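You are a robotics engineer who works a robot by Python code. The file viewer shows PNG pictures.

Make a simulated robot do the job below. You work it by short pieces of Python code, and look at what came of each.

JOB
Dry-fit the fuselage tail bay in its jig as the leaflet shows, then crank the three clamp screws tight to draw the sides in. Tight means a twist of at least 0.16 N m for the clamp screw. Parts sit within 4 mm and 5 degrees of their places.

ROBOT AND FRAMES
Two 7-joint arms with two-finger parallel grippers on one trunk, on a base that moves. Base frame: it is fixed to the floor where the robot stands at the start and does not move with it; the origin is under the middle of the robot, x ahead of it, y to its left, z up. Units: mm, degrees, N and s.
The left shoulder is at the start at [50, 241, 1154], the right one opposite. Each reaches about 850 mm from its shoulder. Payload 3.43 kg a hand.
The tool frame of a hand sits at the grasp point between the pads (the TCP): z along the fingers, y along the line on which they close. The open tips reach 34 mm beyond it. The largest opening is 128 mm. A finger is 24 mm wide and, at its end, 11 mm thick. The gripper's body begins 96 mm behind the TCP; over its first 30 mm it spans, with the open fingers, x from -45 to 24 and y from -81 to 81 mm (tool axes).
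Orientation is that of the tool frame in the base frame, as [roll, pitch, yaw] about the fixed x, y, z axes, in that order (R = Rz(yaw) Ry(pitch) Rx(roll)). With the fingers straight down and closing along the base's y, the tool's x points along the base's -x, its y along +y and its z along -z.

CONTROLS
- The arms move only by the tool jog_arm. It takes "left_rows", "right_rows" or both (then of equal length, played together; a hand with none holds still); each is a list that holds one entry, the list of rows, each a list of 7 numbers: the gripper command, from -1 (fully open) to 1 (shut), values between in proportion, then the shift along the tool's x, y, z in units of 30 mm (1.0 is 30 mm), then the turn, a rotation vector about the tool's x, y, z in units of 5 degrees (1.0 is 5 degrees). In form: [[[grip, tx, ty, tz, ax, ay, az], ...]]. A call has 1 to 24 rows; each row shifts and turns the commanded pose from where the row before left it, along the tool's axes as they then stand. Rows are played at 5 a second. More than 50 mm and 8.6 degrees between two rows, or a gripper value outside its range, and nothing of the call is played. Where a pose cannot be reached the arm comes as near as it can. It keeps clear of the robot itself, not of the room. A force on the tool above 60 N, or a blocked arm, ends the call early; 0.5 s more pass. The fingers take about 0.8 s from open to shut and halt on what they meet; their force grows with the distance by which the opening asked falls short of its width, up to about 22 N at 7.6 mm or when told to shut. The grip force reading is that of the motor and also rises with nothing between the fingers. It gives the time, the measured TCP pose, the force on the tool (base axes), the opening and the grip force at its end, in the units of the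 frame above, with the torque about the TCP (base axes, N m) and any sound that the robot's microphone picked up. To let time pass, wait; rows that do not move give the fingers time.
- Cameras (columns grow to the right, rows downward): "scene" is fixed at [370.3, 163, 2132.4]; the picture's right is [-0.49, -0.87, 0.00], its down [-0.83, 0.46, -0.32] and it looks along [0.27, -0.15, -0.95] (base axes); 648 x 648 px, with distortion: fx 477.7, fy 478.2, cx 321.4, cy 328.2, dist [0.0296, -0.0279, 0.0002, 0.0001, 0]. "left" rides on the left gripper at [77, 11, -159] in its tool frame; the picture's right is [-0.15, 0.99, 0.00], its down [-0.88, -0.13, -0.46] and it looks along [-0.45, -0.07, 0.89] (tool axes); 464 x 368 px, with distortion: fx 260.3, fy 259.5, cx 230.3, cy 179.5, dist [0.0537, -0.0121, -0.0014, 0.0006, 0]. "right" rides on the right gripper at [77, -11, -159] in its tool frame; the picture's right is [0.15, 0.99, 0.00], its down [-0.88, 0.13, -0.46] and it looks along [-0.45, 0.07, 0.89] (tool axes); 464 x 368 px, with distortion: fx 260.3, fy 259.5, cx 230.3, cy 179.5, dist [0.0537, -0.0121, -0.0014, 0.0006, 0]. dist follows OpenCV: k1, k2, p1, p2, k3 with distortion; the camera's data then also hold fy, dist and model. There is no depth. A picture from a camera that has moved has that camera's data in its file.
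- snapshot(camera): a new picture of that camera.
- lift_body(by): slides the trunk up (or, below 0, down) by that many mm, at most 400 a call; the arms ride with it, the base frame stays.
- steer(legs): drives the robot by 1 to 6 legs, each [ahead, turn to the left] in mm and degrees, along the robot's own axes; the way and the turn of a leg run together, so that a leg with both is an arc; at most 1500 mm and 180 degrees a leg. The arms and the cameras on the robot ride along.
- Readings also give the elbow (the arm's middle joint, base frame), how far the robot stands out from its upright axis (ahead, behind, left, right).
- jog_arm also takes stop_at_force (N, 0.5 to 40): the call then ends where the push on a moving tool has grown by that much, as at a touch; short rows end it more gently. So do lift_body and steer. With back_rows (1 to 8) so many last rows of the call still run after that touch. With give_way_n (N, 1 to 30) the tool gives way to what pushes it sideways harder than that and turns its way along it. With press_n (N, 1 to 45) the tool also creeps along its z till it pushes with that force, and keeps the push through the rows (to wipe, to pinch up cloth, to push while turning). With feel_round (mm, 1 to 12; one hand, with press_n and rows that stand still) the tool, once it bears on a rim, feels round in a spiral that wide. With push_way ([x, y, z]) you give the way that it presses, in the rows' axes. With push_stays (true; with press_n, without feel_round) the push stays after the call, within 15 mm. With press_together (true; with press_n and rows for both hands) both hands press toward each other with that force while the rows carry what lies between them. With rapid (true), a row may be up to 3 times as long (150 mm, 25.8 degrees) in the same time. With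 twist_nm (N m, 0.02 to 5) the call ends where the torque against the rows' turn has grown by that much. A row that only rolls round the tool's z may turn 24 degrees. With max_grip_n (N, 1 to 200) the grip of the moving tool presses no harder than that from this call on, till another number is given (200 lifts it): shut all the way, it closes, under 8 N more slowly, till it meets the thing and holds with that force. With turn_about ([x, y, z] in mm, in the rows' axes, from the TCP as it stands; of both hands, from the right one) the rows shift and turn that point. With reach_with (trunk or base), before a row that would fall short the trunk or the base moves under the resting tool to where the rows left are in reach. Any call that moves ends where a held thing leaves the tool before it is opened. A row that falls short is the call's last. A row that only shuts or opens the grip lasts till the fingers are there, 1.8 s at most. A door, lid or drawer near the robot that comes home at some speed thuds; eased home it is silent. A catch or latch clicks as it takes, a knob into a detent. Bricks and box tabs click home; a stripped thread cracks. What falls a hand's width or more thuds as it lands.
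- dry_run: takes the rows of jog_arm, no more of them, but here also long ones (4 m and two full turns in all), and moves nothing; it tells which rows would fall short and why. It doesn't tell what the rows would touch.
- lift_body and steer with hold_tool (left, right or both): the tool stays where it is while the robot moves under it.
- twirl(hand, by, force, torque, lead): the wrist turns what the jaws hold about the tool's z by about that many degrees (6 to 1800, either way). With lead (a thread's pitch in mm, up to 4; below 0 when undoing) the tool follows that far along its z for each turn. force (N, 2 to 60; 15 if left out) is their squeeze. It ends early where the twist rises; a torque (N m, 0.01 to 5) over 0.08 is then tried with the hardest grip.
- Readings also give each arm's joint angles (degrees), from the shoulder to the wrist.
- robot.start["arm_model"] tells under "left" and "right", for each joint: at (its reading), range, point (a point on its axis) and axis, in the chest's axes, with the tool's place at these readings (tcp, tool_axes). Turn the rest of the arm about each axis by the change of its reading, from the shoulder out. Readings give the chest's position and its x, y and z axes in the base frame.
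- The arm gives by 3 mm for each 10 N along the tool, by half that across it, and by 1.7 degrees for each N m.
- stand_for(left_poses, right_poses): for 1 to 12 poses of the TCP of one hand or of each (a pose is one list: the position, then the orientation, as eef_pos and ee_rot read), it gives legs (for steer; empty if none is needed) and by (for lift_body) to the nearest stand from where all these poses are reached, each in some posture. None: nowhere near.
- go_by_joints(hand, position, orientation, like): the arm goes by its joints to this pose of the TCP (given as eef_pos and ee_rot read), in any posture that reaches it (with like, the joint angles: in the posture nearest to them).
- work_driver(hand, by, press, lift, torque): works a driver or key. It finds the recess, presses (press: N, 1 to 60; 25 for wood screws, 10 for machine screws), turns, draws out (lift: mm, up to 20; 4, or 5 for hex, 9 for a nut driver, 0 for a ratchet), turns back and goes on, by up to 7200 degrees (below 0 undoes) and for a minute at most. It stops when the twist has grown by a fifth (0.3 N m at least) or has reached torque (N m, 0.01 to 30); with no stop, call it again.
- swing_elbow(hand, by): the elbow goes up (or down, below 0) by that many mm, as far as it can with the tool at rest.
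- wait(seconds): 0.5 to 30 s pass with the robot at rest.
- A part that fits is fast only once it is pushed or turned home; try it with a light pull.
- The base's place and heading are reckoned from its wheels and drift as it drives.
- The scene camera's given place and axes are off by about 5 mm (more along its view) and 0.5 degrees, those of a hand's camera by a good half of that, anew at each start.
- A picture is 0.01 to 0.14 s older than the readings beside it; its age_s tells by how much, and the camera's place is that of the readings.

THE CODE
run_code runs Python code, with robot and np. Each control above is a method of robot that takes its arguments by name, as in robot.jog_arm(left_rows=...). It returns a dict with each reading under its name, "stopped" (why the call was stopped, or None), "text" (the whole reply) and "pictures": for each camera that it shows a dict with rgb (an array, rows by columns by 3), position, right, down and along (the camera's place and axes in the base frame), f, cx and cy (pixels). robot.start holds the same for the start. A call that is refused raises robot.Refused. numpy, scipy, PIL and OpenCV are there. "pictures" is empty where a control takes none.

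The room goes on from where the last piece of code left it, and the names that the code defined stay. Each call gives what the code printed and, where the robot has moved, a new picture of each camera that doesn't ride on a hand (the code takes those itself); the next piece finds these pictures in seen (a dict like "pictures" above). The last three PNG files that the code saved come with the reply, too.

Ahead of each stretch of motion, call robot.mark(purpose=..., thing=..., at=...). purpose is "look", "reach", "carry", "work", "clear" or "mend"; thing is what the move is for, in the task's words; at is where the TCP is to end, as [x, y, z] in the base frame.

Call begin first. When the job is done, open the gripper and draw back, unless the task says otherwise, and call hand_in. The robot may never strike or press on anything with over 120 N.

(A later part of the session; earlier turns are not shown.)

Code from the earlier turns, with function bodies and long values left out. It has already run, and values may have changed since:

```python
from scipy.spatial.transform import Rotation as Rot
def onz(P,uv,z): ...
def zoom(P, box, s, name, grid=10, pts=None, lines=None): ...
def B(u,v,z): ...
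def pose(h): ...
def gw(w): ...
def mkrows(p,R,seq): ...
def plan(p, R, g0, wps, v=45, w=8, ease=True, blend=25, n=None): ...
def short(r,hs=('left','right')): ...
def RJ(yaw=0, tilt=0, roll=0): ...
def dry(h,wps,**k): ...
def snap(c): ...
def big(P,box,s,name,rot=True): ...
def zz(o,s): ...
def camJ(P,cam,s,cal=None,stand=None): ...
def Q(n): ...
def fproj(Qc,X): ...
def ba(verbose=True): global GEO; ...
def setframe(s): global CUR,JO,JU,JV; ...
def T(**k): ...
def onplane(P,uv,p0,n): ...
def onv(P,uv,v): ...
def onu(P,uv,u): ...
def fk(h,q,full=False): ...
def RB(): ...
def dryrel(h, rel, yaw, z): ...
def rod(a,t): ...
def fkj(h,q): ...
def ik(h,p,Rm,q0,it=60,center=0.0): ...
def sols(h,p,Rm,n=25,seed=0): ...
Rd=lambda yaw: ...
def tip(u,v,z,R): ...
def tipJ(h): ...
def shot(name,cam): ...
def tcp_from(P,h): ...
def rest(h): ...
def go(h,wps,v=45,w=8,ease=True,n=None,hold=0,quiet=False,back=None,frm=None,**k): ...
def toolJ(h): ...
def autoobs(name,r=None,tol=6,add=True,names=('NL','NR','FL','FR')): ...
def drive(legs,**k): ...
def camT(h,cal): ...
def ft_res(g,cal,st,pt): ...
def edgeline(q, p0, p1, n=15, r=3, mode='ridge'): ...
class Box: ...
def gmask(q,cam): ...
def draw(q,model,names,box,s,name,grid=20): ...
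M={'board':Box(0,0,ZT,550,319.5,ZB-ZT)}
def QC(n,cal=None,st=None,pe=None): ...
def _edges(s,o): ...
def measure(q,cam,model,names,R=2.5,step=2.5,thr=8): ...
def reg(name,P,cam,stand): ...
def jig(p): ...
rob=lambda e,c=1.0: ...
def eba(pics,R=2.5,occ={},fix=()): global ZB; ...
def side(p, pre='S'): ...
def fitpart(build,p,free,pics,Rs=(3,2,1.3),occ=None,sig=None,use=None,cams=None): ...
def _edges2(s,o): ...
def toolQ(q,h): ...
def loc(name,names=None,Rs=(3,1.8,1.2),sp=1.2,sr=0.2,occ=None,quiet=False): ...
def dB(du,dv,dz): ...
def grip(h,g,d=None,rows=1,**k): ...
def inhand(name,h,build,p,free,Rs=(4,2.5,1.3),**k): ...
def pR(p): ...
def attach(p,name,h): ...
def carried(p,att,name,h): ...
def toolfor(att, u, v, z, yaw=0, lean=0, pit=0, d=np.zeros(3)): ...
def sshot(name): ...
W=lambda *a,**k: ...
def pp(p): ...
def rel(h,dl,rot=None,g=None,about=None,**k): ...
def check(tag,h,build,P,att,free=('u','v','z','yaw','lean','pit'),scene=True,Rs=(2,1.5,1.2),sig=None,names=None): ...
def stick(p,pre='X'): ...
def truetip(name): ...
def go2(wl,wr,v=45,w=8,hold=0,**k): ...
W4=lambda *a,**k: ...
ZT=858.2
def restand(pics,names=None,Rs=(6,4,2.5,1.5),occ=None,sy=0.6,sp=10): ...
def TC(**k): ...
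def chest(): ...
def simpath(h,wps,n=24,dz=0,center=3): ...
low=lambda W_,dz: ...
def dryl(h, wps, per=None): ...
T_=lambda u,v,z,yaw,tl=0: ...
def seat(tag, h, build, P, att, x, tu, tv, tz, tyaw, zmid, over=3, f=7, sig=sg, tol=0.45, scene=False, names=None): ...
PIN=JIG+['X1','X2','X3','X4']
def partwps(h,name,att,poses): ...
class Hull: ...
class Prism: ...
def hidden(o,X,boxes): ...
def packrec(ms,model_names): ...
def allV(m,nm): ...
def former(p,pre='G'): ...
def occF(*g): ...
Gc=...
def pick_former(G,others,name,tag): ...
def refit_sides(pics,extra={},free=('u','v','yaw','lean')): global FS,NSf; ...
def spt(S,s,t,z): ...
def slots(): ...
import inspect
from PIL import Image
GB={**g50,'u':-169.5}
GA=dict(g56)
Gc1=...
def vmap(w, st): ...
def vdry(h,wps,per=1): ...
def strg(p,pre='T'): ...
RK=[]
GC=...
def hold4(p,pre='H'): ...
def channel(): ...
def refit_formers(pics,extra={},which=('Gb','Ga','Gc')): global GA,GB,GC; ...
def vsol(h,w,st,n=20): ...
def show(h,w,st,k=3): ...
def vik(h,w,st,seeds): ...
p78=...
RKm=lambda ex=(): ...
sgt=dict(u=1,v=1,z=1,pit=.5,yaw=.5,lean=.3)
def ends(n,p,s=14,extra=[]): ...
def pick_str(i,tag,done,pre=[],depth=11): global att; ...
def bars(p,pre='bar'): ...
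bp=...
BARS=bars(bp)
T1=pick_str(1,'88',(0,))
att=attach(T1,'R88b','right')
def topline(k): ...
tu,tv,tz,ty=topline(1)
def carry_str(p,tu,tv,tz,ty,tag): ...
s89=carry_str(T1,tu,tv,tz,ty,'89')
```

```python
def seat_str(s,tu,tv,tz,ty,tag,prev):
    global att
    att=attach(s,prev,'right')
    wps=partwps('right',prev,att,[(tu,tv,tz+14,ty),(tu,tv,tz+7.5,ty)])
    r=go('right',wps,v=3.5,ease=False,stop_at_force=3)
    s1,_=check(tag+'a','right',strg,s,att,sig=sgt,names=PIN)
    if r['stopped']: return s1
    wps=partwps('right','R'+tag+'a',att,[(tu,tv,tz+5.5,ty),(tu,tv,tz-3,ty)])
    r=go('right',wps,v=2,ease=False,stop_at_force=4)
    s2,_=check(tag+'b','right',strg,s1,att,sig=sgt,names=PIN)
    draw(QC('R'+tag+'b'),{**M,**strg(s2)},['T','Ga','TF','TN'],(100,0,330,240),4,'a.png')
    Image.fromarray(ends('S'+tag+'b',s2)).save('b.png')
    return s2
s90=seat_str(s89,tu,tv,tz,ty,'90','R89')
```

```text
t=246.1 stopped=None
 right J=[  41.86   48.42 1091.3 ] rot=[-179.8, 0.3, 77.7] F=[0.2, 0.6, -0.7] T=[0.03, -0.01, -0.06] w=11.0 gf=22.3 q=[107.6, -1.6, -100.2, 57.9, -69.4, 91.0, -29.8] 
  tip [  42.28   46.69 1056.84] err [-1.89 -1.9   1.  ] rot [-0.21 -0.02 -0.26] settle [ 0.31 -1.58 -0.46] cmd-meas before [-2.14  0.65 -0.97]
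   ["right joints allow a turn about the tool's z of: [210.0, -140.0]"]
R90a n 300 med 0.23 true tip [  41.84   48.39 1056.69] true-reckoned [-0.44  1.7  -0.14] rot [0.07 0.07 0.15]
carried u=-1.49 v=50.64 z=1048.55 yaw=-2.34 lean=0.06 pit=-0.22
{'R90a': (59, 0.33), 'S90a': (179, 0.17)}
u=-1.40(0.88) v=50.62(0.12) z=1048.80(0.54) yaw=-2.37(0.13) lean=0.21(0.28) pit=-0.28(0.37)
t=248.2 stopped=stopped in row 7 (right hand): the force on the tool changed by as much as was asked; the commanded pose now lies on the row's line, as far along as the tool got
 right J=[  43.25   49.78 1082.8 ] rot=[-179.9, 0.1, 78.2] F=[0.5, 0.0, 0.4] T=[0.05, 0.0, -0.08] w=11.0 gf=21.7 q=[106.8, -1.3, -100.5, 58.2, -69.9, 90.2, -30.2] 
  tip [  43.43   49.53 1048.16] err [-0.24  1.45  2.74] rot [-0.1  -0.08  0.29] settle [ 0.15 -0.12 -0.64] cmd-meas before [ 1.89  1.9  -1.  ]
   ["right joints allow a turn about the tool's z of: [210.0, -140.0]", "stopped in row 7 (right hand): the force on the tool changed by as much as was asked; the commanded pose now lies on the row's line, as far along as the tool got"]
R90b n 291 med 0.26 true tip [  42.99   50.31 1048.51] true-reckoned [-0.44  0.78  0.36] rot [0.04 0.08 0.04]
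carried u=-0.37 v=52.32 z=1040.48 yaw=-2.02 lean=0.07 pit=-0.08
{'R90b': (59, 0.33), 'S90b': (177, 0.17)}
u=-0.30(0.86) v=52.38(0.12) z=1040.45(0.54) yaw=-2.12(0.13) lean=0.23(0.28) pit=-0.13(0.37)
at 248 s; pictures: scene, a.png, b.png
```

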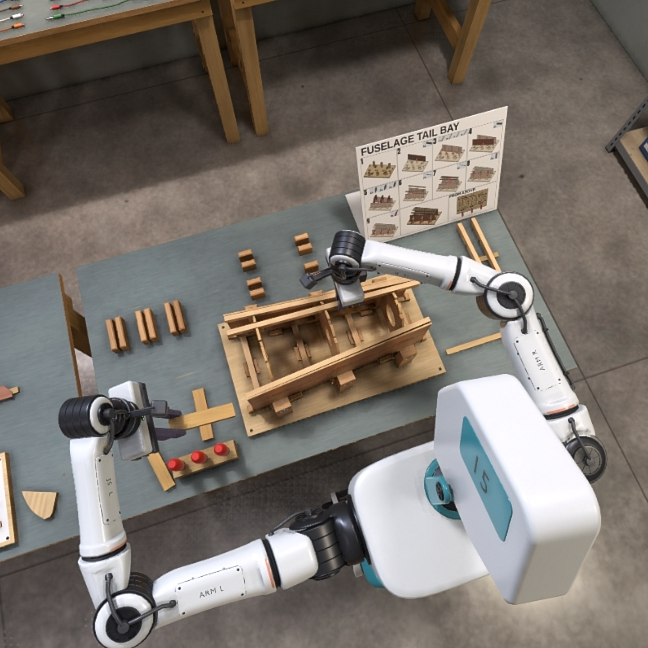

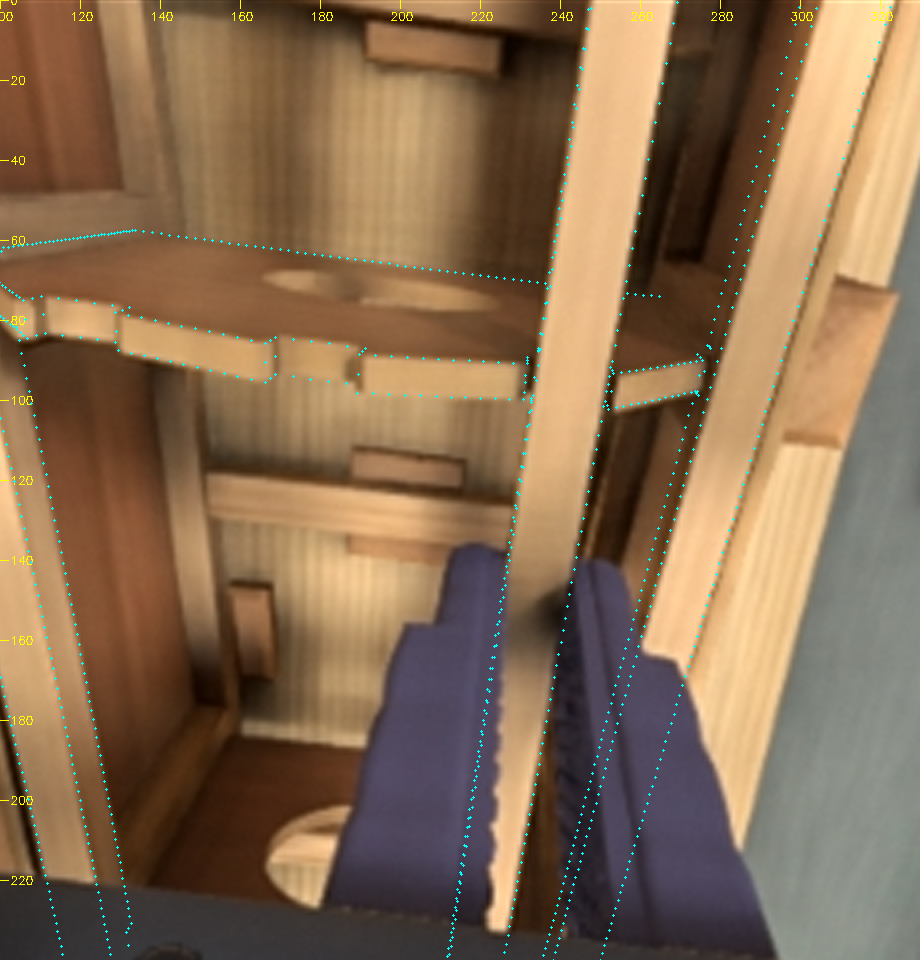

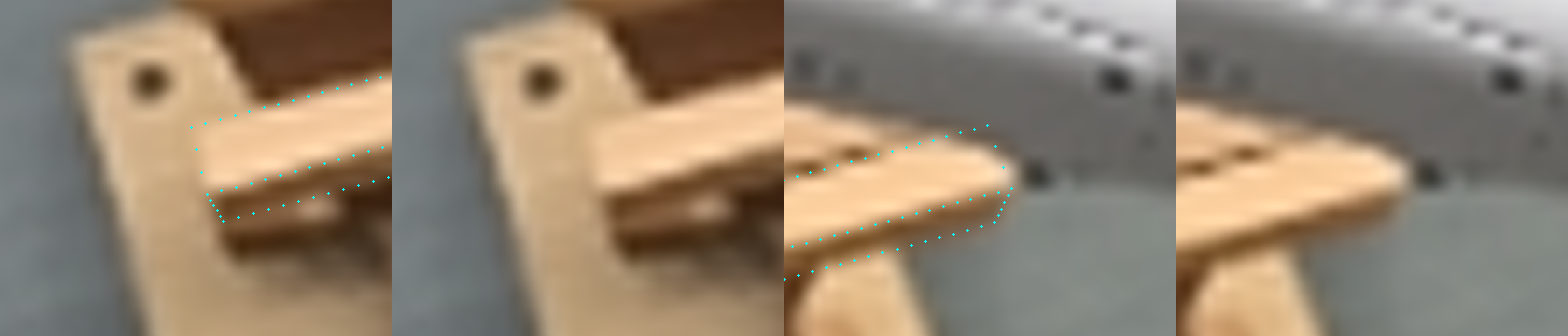

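```python
M.update(strg({**s90,'pit':0,'lean':0},'TA'));TA={**s90,'pit':0,'lean':0}
def leave():
    t0=tipJ('right')
    robot.mark(purpose='clear',thing='top stringer',at=list(B(t0[0],t0[1],1120)))
    grip('right',gw(20))
    p,R=pose('right')
    return [(p+[0,0,1090-t0[2]],R),T_(230,20,1092,-45),T_(400,40,1070,-8)]
src=inspect.getsource(pick_str).replace("868.2","866.3").replace("depth=11","depth=9.5")
exec(src)
pre=leave()
T2=pick_str(2,'91',(0,1),pre=pre)
```

```text
t=248.9 stopped=None
 right J=[  44.67   49.21 1081.8 ] rot=[-179.9, 0.2, 78.2] F=[0.2, 0.7, -0.8] T=[0.0, -0.01, -0.03] w=19.6 gf=0.1 q=[106.9, -1.1, -100.5, 58.6, -70.0, 90.1, -30.1] tip [  44.78   49.14 1047.8 ]
every row is in reach
R91a []
R91a n 119 med 0.15 true tip [487.9   48.44 895.86] true-reckoned [0.36 0.51 1.01] rot [ 0.06 -0.08  0.12]
{'R91a': (121, 0.25)}
u=489.24(0.09) yaw=91.00(0.08)
e [  0.6   -1.75 -23.06]
t=255.3 stopped=None
 right J=[488.09  45.85 907.  ] rot=[179.9, -0.1, 171.2] F=[-0.7, 0.4, 1.4] T=[0.02, -0.02, 0.0] w=11.0 gf=22.0 q=[86.1, 56.4, -100.6, 74.6, -88.3, 76.1, -163.0] tip [488.04  45.78 873.  ]
R91b []
R91b n 82 med 0.17 true tip [489.35  47.39 872.66] true-reckoned [-0.14 -0.28  0.78] rot [ 0.   -0.03  0.16]
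{'R91b': (59, 0.29)}
u=489.69(0.10) yaw=90.75(0.14)
(array([42.68,  0.45, 40.48]), array([[-1.  , -0.01,  0.  ],
       [-0.01,  1.  ,  0.  ],
       [-0.  ,  0.  , -1.  ]]))
at 255 s; pictures: scene, a.png
```

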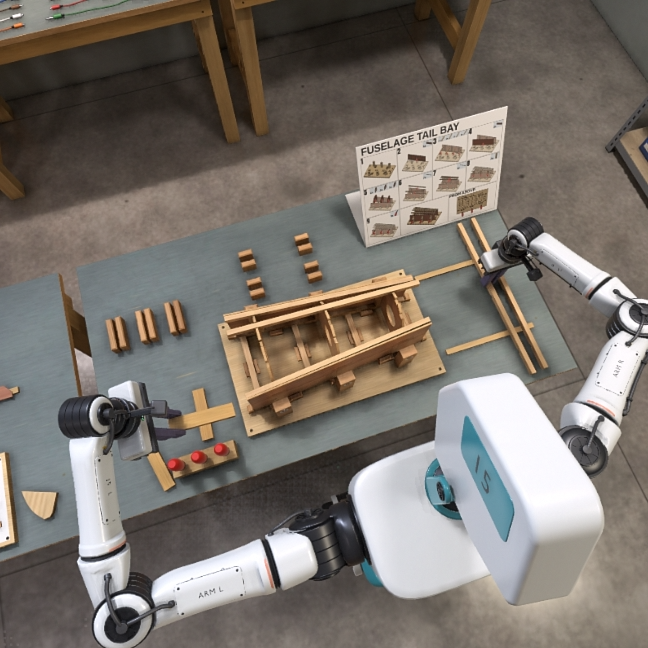

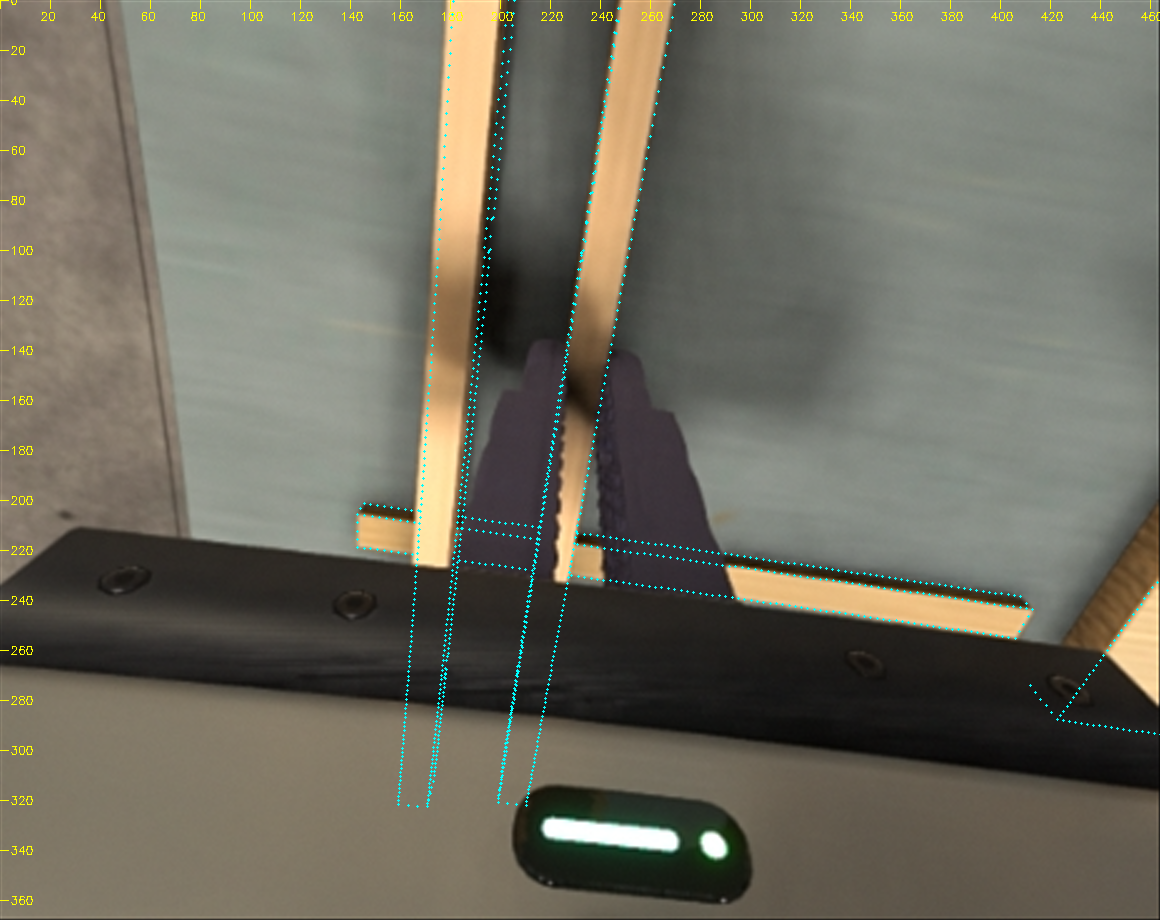

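```python
T2['yaw']+=0.3;att=attach(T2,'R91b','right');d=np.zeros(3)
sshot('S91')
refit_formers(['R90b','S91'],{},which=('Ga',))
refit_formers(['S91','L79'],{},which=('Gb',))
tu,tv,tz,ty=topline(-1);print(tu,tv,tz,ty)
s92=carry_str(T2,tu,tv,tz,ty,'92')
```

```text
{'R90b': (139, 0.18), 'S91': (29, 0.11)}
u=-1.13(0.30) v=9.68(0.20) yaw=90.11(0.12) lean=0.18(0.11)
Ga shoulders [  -0.89   86.93 1014.2 ] [  -0.6   -67.57 1014.2 ]
{'S91': (40, 0.11), 'L79': (41, 0.11)}
u=-169.90(0.18) v=7.69(1.00) yaw=89.82(0.21) lean=-0.10(0.15)
Gb shoulders [-169.82   99.99 1014.2 ] [-170.4   -84.61 1014.2 ]
notches [[-170.3, -42.9, 1044.3], [-0.6, -33.3, 1044.3], [169.7, -25.8, 1044.3]] resid [-0.34  0.67 -0.33]
-0.4123912975750155 -34.00240342281145 1040.2992852781883 2.870589218298197
every row is in reach
t=260.7 stopped=None
 right J=[  39.09  -34.36 1100.1 ] rot=[179.8, -0.3, 83.5] F=[-0.4, -0.1, -0.6] T=[-0.01, 0.0, -0.01] w=11.0 gf=21.6 q=[110.5, 5.9, -95.3, 82.0, -69.5, 89.6, -18.2] 
  tip [  38.96  -34.34 1066.01] err [-3.19 -2.14  1.35] rot [ 0.14 -0.22  0.29] settle [ 0.06 -0.1  -0.09] cmd-meas before [-1.3  -1.52 -0.09]
   ["right joints allow a turn about the tool's z of: [220.0, -150.0]"]
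R92 n 365 med 0.22 true tip [  38.68  -33.43 1065.31] true-reckoned [-0.27  0.91 -0.7 ] rot [-0.07  0.03  0.11]
carried u=-3.99 v=-35.40 z=1059.10 yaw=3.27 lean=0.13 pit=0.20
{'R92': (55, 0.45), 'S92': (171, 0.06)}
u=-3.84(0.96) v=-35.36(0.14) z=1057.78(0.65) yaw=3.41(0.13) lean=0.36(0.28) pit=-0.17(0.44)
at 261 s; pictures: scene, a.png, b.png
```

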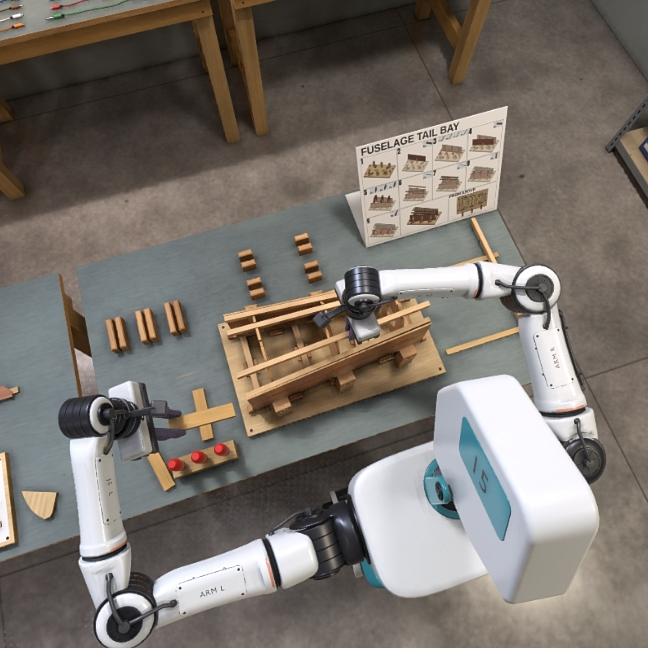

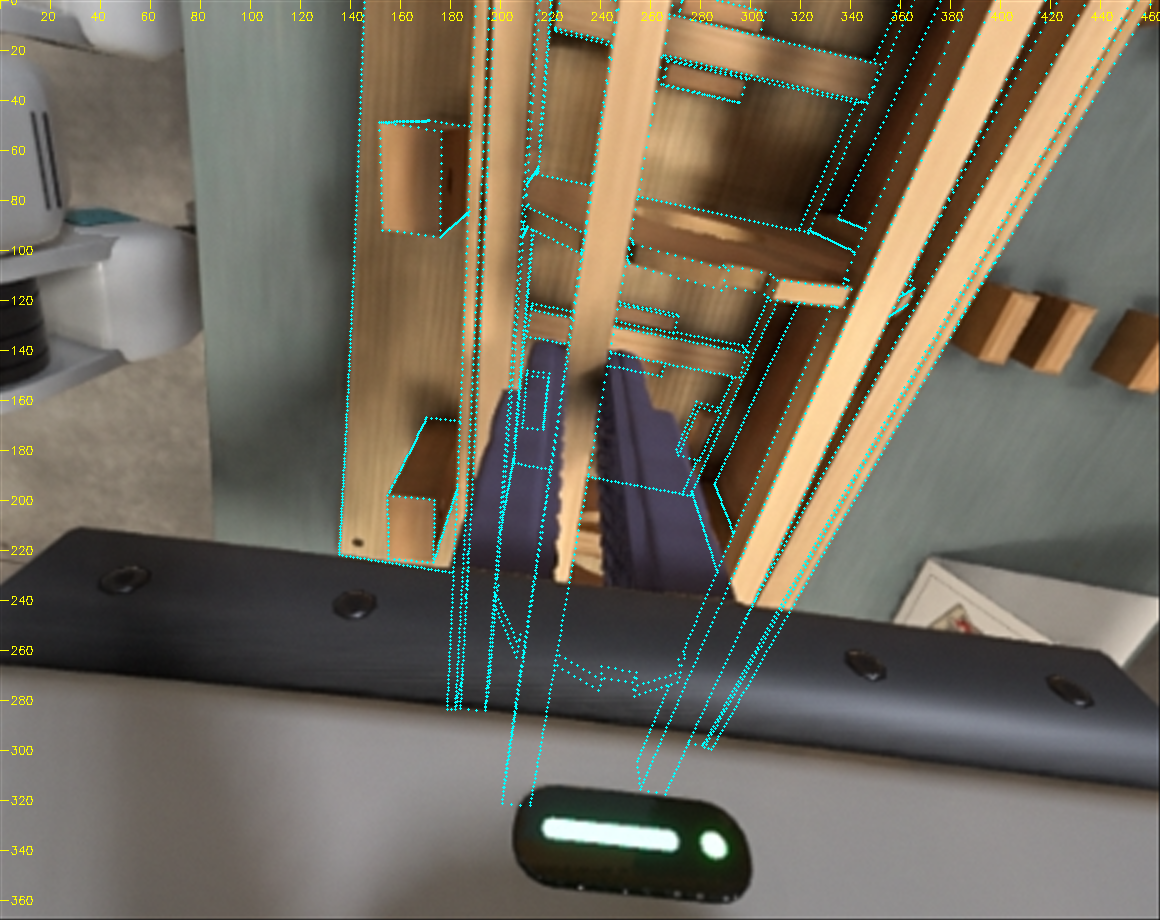

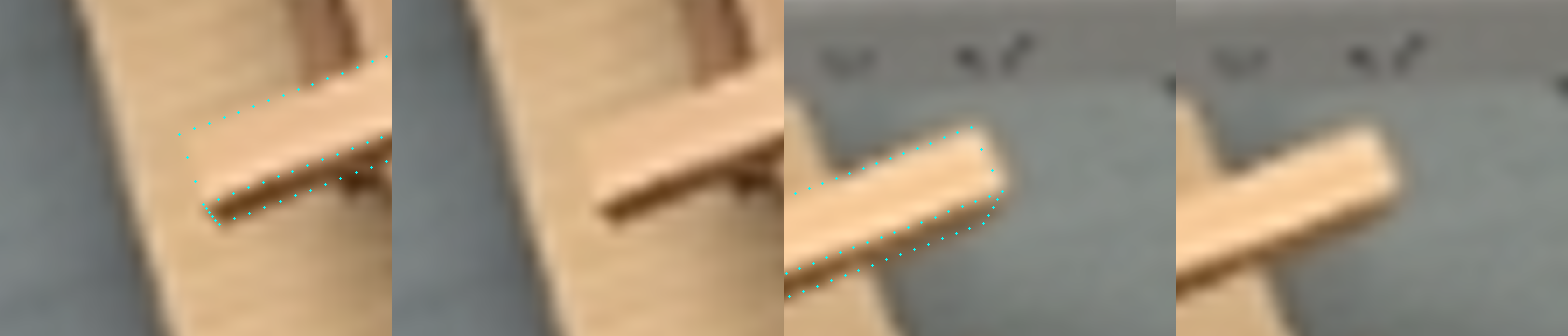

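```python
s92b={**s92,'u':-3.1,'z':1058.4,'pit':0.05,'lean':0.2}
s93=seat_str(s92b,tu,tv+0.1,tz,2.75,'93','R92')
```

```text
t=262.2 stopped=None
 right J=[  42.07  -33.95 1088.6 ] rot=[179.8, 0.2, 82.6] F=[1.7, -0.5, -0.6] T=[-0.06, -0.02, -0.05] w=11.0 gf=22.2 q=[109.6, 6.2, -96.2, 83.0, -70.4, 88.8, -17.2] 
  tip [  43.16  -34.83 1054.61] err [ 1.26 -1.57 -0.83] rot [-0.42 -0.06 -0.24] settle [ 1.01 -0.96  0.01] cmd-meas before [ 3.19  2.14 -1.35]
   ["right joints allow a turn about the tool's z of: [220.0, -150.0]"]
R93a n 348 med 0.21 true tip [  42.5   -32.92 1054.14] true-reckoned [-0.66  1.91 -0.47] rot [0.02 0.07 0.19]
carried u=0.74 v=-34.26 z=1046.92 yaw=2.60 lean=0.21 pit=-0.38
{'R93a': (38, 0.27), 'S93a': (174, 0.12)}
u=0.85(0.91) v=-33.98(0.14) z=1045.05(0.67) yaw=2.62(0.13) lean=0.36(0.29) pit=-0.62(0.44)
t=263.4 stopped=stopped in row 4 (right hand): the force on the tool changed by as much as was asked; the commanded pose now lies on the row's line, as far along as the tool got
 right J=[  42.04  -34.36 1088.3 ] rot=[-179.9, -0.2, 82.5] F=[1.2, -0.2, 0.9] T=[-0.14, -0.05, -0.06] w=11.0 gf=22.3 q=[109.4, 6.5, -96.0, 83.0, -70.3, 88.7, -17.2] 
  tip [  42.08  -34.08 1053.63] err [0.04 0.29 8.91] rot [ 0.02  0.04 -0.21] settle [ 0.19  0.36 -0.67] cmd-meas before [-1.26  1.57  0.83]
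   ["right joints allow a turn about the tool's z of: [220.0, -150.0]", "stopped in row 4 (right hand): the force on the tool changed by as much as was asked; the commanded pose now lies on the row's line, as far along as the tool got"]
R93b n 349 med 0.21 true tip [  42.19  -33.24 1053.58] true-reckoned [ 0.11  0.83 -0.05] rot [-0.07 -0.    0.2 ]
carried u=0.40 v=-34.58 z=1046.59 yaw=2.54 lean=-0.14 pit=-0.06
{'R93b': (37, 0.35), 'S93b': (173, 0.13)}
u=0.54(0.93) v=-34.37(0.15) z=1044.27(0.67) yaw=2.64(0.13) lean=0.04(0.29) pit=-0.36(0.44)
at 263 s; pictures: scene, a.png, b.png
```

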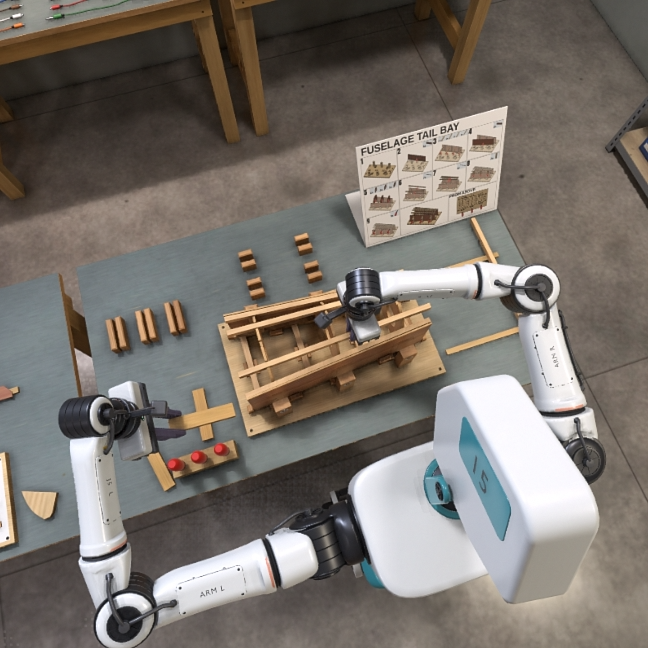

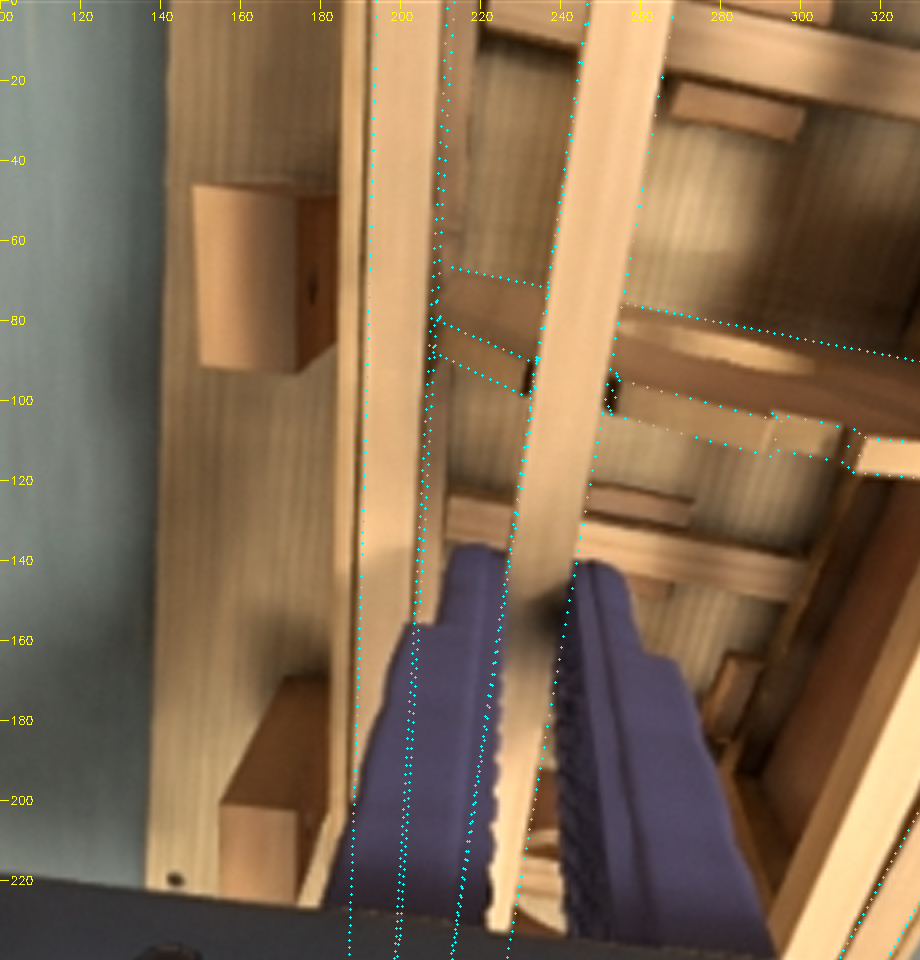

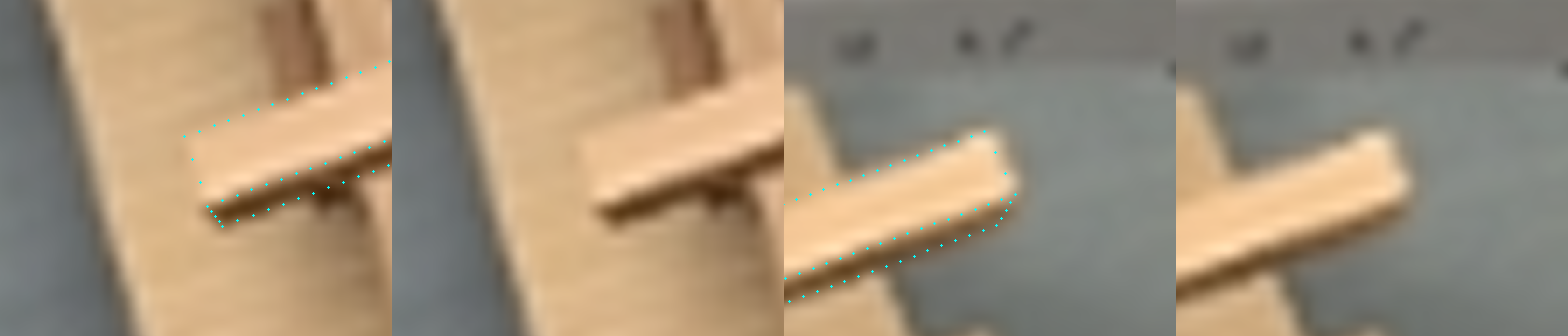

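```python
r=rel('right',[(-1.6,0.2,-0.3),(-1.8,0.2,-9)],v=1.6,ease=False,stop_at_force=5)
s94,_=check('94','right',strg,s93,att,sig=sgt,names=PIN)
Image.fromarray(ends('S94',s94)).save('b.png')
```

```text
t=264.9 stopped=stopped in row 5 (right hand): the force on the tool changed by as much as was asked; the commanded pose now lies on the row's line, as far along as the tool got
 right J=[  40.13  -33.87 1087.  ] rot=[-179.8, -0.2, 82.6] F=[-0.6, -1.3, 1.6] T=[-0.14, 0.04, -0.04] w=11.0 gf=22.6 q=[109.3, 6.0, -96.0, 82.5, -70.3, 88.7, -17.3] 
  tip [  40.65  -34.34 1054.05] err [ 0.36 -0.44  9.42] rot [-0.01  0.04  0.09] settle [ 0.66 -0.36  1.05] cmd-meas before [0. 0. 0.]
   ["right joints allow a turn about the tool's z of: [220.0, -150.0]", "stopped in row 5 (right hand): the force on the tool changed by as much as was asked; the commanded pose now lies on the row's line, as far along as the tool got"]
R94 n 336 med 0.21 true tip [  40.01  -33.22 1053.71] true-reckoned [-0.63  1.12 -0.34] rot [-0.04  0.09  0.12]
carried u=-1.79 v=-34.57 z=1046.77 yaw=2.55 lean=-0.14 pit=0.02
{'R94': (37, 0.38), 'S94': (171, 0.11)}
u=-1.65(0.95) v=-34.36(0.15) z=1044.43(0.68) yaw=2.67(0.14) lean=0.04(0.29) pit=-0.35(0.45)
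at 265 s; pictures: scene, b.png
```

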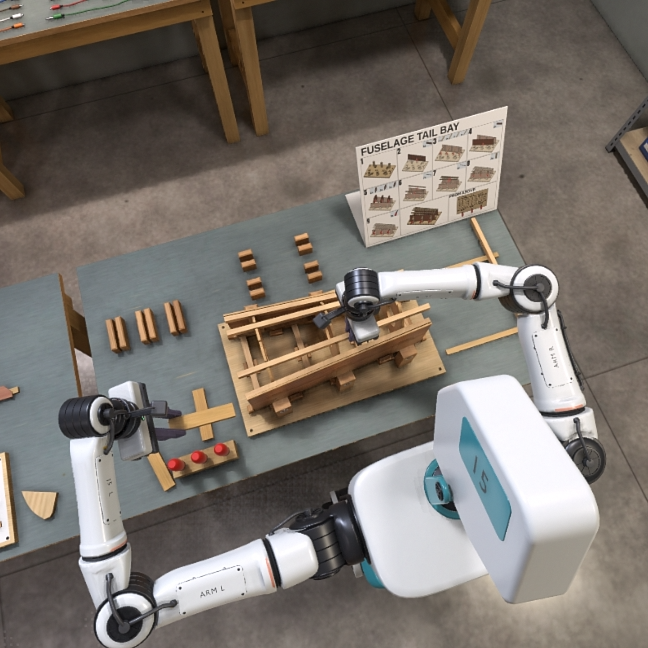

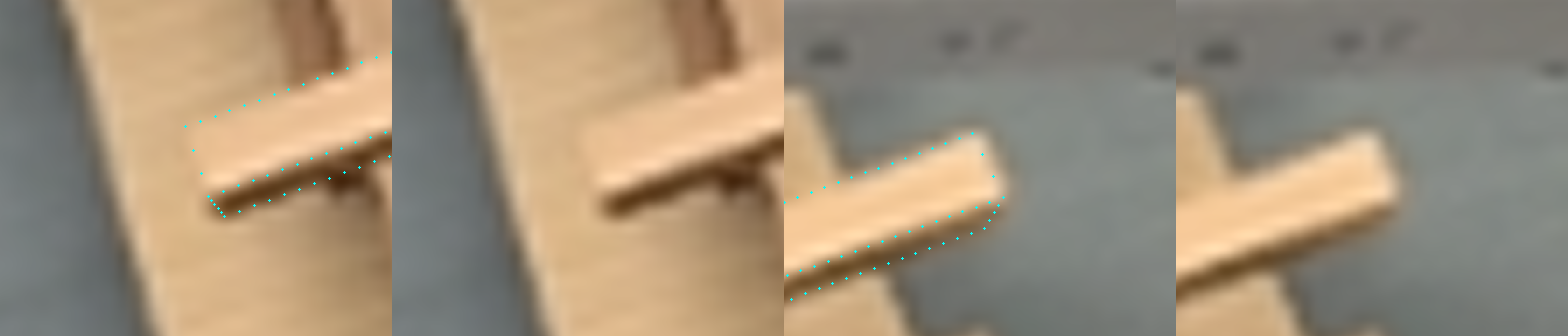

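```python
a=draw(QC('S94'),{**M,**strg(s94)},['T','Gc','TN'],(380,290,435,335),12,None,grid=0);b=zoom(QC('S94'),(380,290,435,335),12,'tmp.jpg',grid=0)
c=draw(QC('S91'),M,['Gc','TN','TA'],(380,280,435,325),12,None,grid=0);e=zoom(QC('S91'),(380,280,435,325),12,'tmp.jpg',grid=0)
Image.fromarray(np.vstack([np.hstack([a,b]),np.hstack([c,e])])).save('a.png')
oc={k:v for k,v in M.items() if k not in('Gc','TA','TN')}
for pics in (['L78'],['L66','L67'],['L57','L60'],['L53']):
    G0=GC if pics[0] in('L78','L66') else Gc1 if pics[0]=='L57' else Gc
    if pics[0]=='L57': pics=['L57']
    g=fitpart(former,G0,['u','v','m','nw','hm','hc','w'],pics,occ={**oc,**stick(p78)} if pics[0]=='L78' else {},Rs=(2,1.4,1.1),sig=dict(w=1,hm=1,hc=1))
draw(QC('L78'),M,['Gc'],(130,105,190,225),9,'b.png')
```

```text
{'L78': (71, 0.16)}
u=170.51(0.23) v=10.04(0.39) m=35.89(0.53) nw=16.19(0.83) hm=152.67(0.76) hc=164.07(0.81) w=138.83(0.89)
{'L66': (90, 0.22), 'L67': (153, 0.19)}
u=170.90(0.08) v=9.39(0.36) m=35.46(0.45) nw=14.88(0.68) hm=152.98(0.75) hc=164.05(0.82) w=138.51(0.71)
{'L57': (123, 0.14)}
u=-379.20(0.11) v=214.99(0.53) m=35.35(0.53) nw=15.02(0.90) hm=152.77(0.93) hc=164.40(0.98) w=138.47(0.88)
{'L53': (50, 0.02)}
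u=-380.73(0.95) v=214.79(0.80) m=35.52(5.00) nw=15.20(5.00) hm=152.80(1.00) hc=164.30(1.00) w=138.84(0.62)
at 265 s; pictures: a.png, b.png
```

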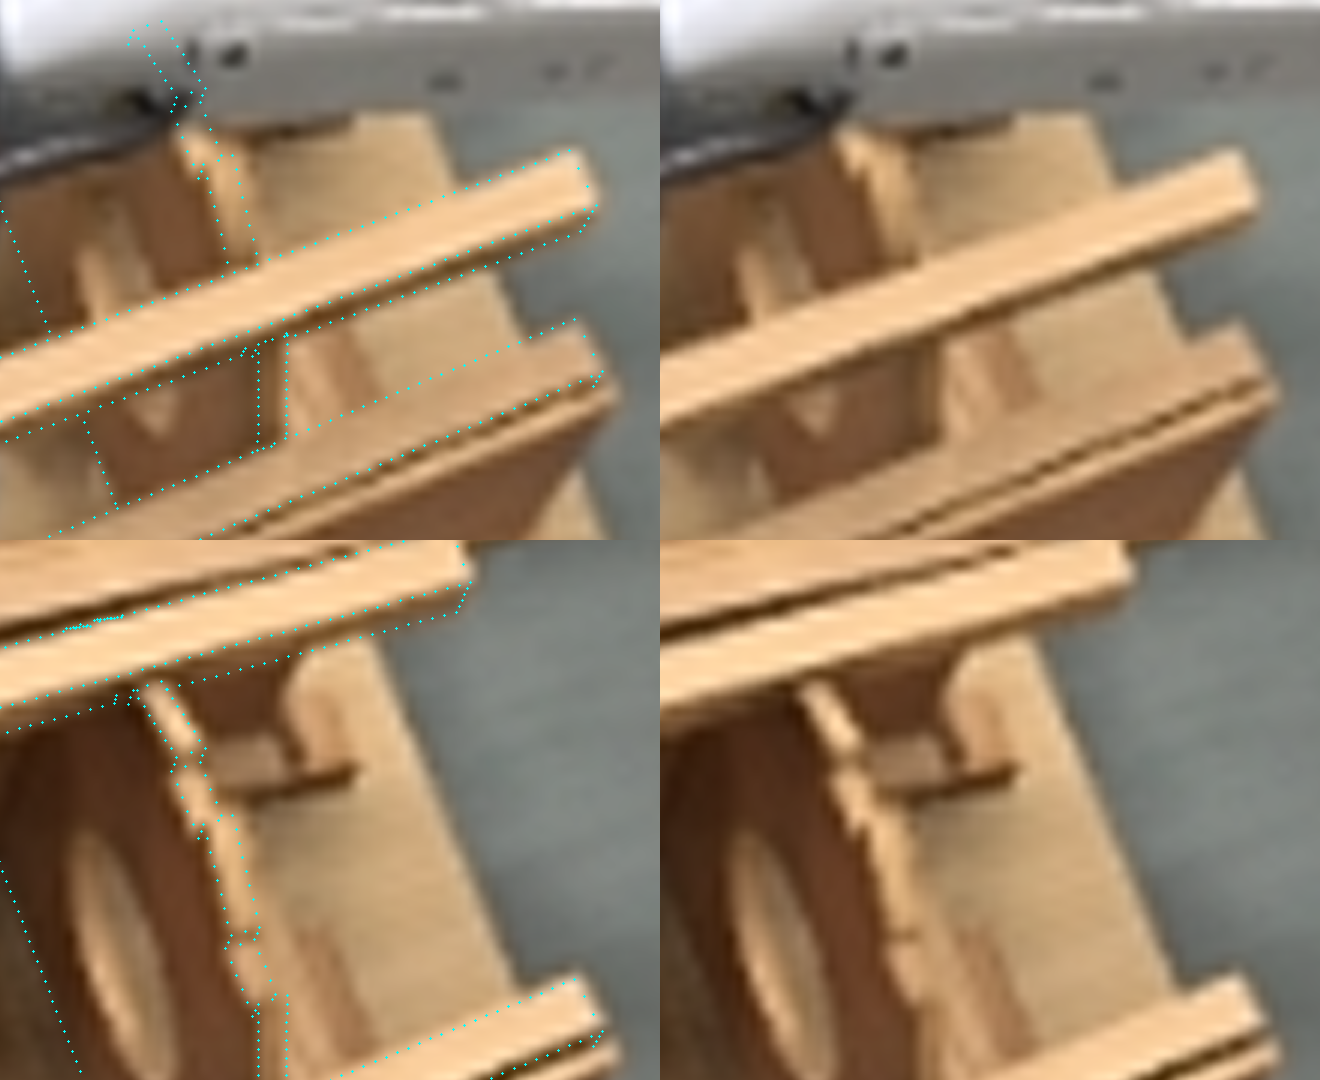

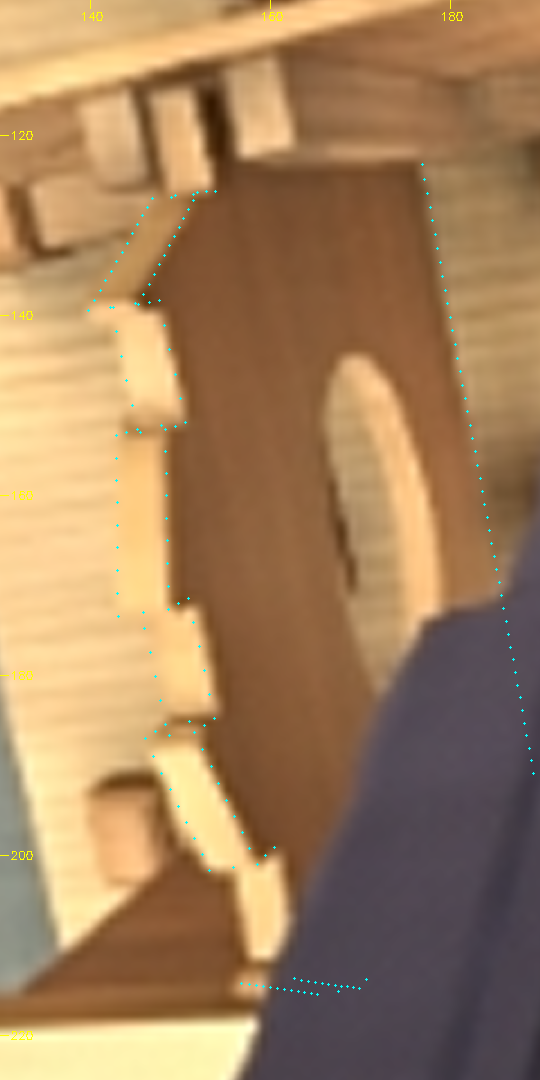

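```python
p,R=rest('right');c=B(0,-34,1046);dR=Rot.from_euler('z',0.38,degrees=True)
p2=p+(dR.apply(p-c)-(p-c))+dB(0.9,0.6,0)
r=go('right',[(p2+[0,0,1.0],dR*R),(p2+[0,0,-9.5],dR*R)],v=1.7,ease=False,stop_at_force=5)
s95,_=check('95','right',strg,s94,att,sig=sgt,names=PIN)
Image.fromarray(ends('S95',s95)).save('b.png')
```

```text
t=267.0 stopped=stopped in row 8 (right hand): the force on the tool changed by as much as was asked; the commanded pose now lies on the row's line, as far along as the tool got
 right J=[  41.68  -32.29 1081.2 ] rot=[179.9, -1.0, 83.2] F=[0.1, 0.0, 0.1] T=[0.03, 0.01, -0.05] w=11.0 gf=21.7 q=[108.5, 7.1, -96.0, 83.7, -71.1, 87.6, -17.8] 
  tip [  42.55  -33.47 1047.76] err [ 1.47 -0.07  3.2 ] rot [ 0.76 -0.26  0.19] settle [ 1.47 -1.15  0.55] cmd-meas before [0. 0. 0.]
   ["right joints allow a turn about the tool's z of: [220.0, -150.0]", "stopped in row 8 (right hand): the force on the tool changed by as much as was asked; the commanded pose now lies on the row's line, as far along as the tool got"]
R95 n 353 med 0.20 true tip [  41.56  -31.94 1047.93] true-reckoned [-0.99  1.53  0.17] rot [-0.01  0.1   0.17]
carried u=-0.32 v=-33.72 z=1041.57 yaw=3.17 lean=0.05 pit=0.80
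{'R95': (36, 0.35), 'S95': (168, 0.1)}
u=-0.27(0.90) v=-33.29(0.14) z=1039.70(0.67) yaw=2.93(0.13) lean=0.19(0.29) pit=0.63(0.43)
at 267 s; pictures: scene, b.png
```

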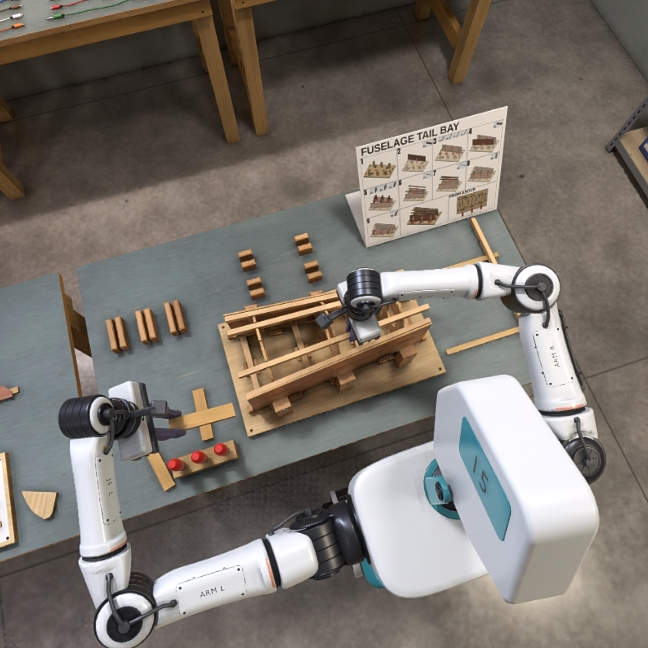

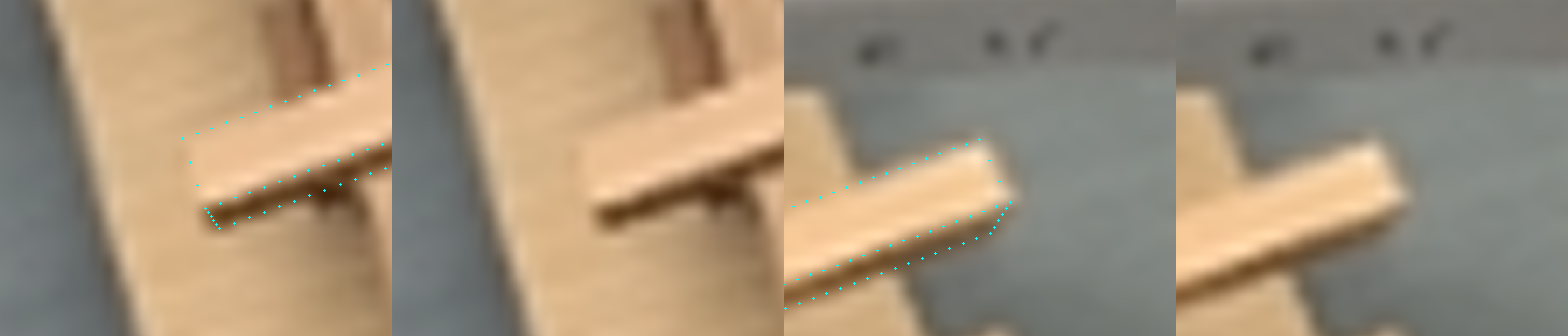

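```python
shot('L95','left');autoobs('L95');loc('L95',names=PIN,occ={**M,**strg(s95)})
a=draw(QC('L95'),{**M,**strg({**s95,'z':1040.3,'pit':0})},['T','TA','TN','TF','Gb','Np','Fp'],(0,0,230,90),6,None);b=zoom(QC('L95'),(0,0,230,90),6,'tmp.jpg')
Image.fromarray(np.vstack([a,b])).save('a.png')
print(fproj(QC('L95'),spt(s95,-240,0,15)))
r=robot.wait(seconds=0.5);print(r['text'])
```

```text
L95 [('NL', 0.88, array([ 0.26, -0.23])), ('FL', 0.94, array([ 0.66, -0.44]))]
L95 n 252 med 0.21 true tip [-377.27 -128.06 1125.76] true-reckoned [-0.19  0.06  0.09] rot [0.02 0.01 0.09]
[[124.01  15.13]]
t: 267.5
left_eef_pos: [623.2, 376.4, 1158.7]
left_ee_rot: [180.0, -14.5, -99.6]
left_wrist_force: [0.3, -0.3, -0.1]
left_mean force: [-0.18, 0.11, -0.23]
left_ft_torque: [0.03, -0.01, -0.03]
left_width: 29.0
left_grip_force: 21.8
left_joint angles: [9.8, 102.0, 9.6, 97.0, -60.3, 104.5, -76.2]
left_elbow: [358.6, 509.8, 1294.1]
right_eef_pos: [644.5, -60.7, 1081.5]
right_ee_rot: [-179.9, -0.9, 83.2]
right_wrist_force: [-0.3, 0.4, 0.3]
right_mean force: [0.3, -0.45, 0.58]
right_ft_torque: [0.17, -0.04, -0.05]
right_width: 11.0
right_grip_force: 22.2
right_joint angles: [108.5, 7.0, -96.0, 83.4, -70.9, 87.8, -17.8]
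right_elbow: [503.5, -330.3, 1319.1]
trunk travel left (down, up): [-394.0, 7.0]
robot x, y, heading: [206.1, -11.0, -10.1]
stands out: [505.0, 280.0, 602.0, 316.0]
chest position: [206.1, -14.5, 1222.6]
chest axes: [[0.9849, -0.1734, -0.0001], [0.1734, 0.9849, 0.0], [0.0001, -0.0001, 1.0]]
at 268 s; pictures: scene, a.png
```

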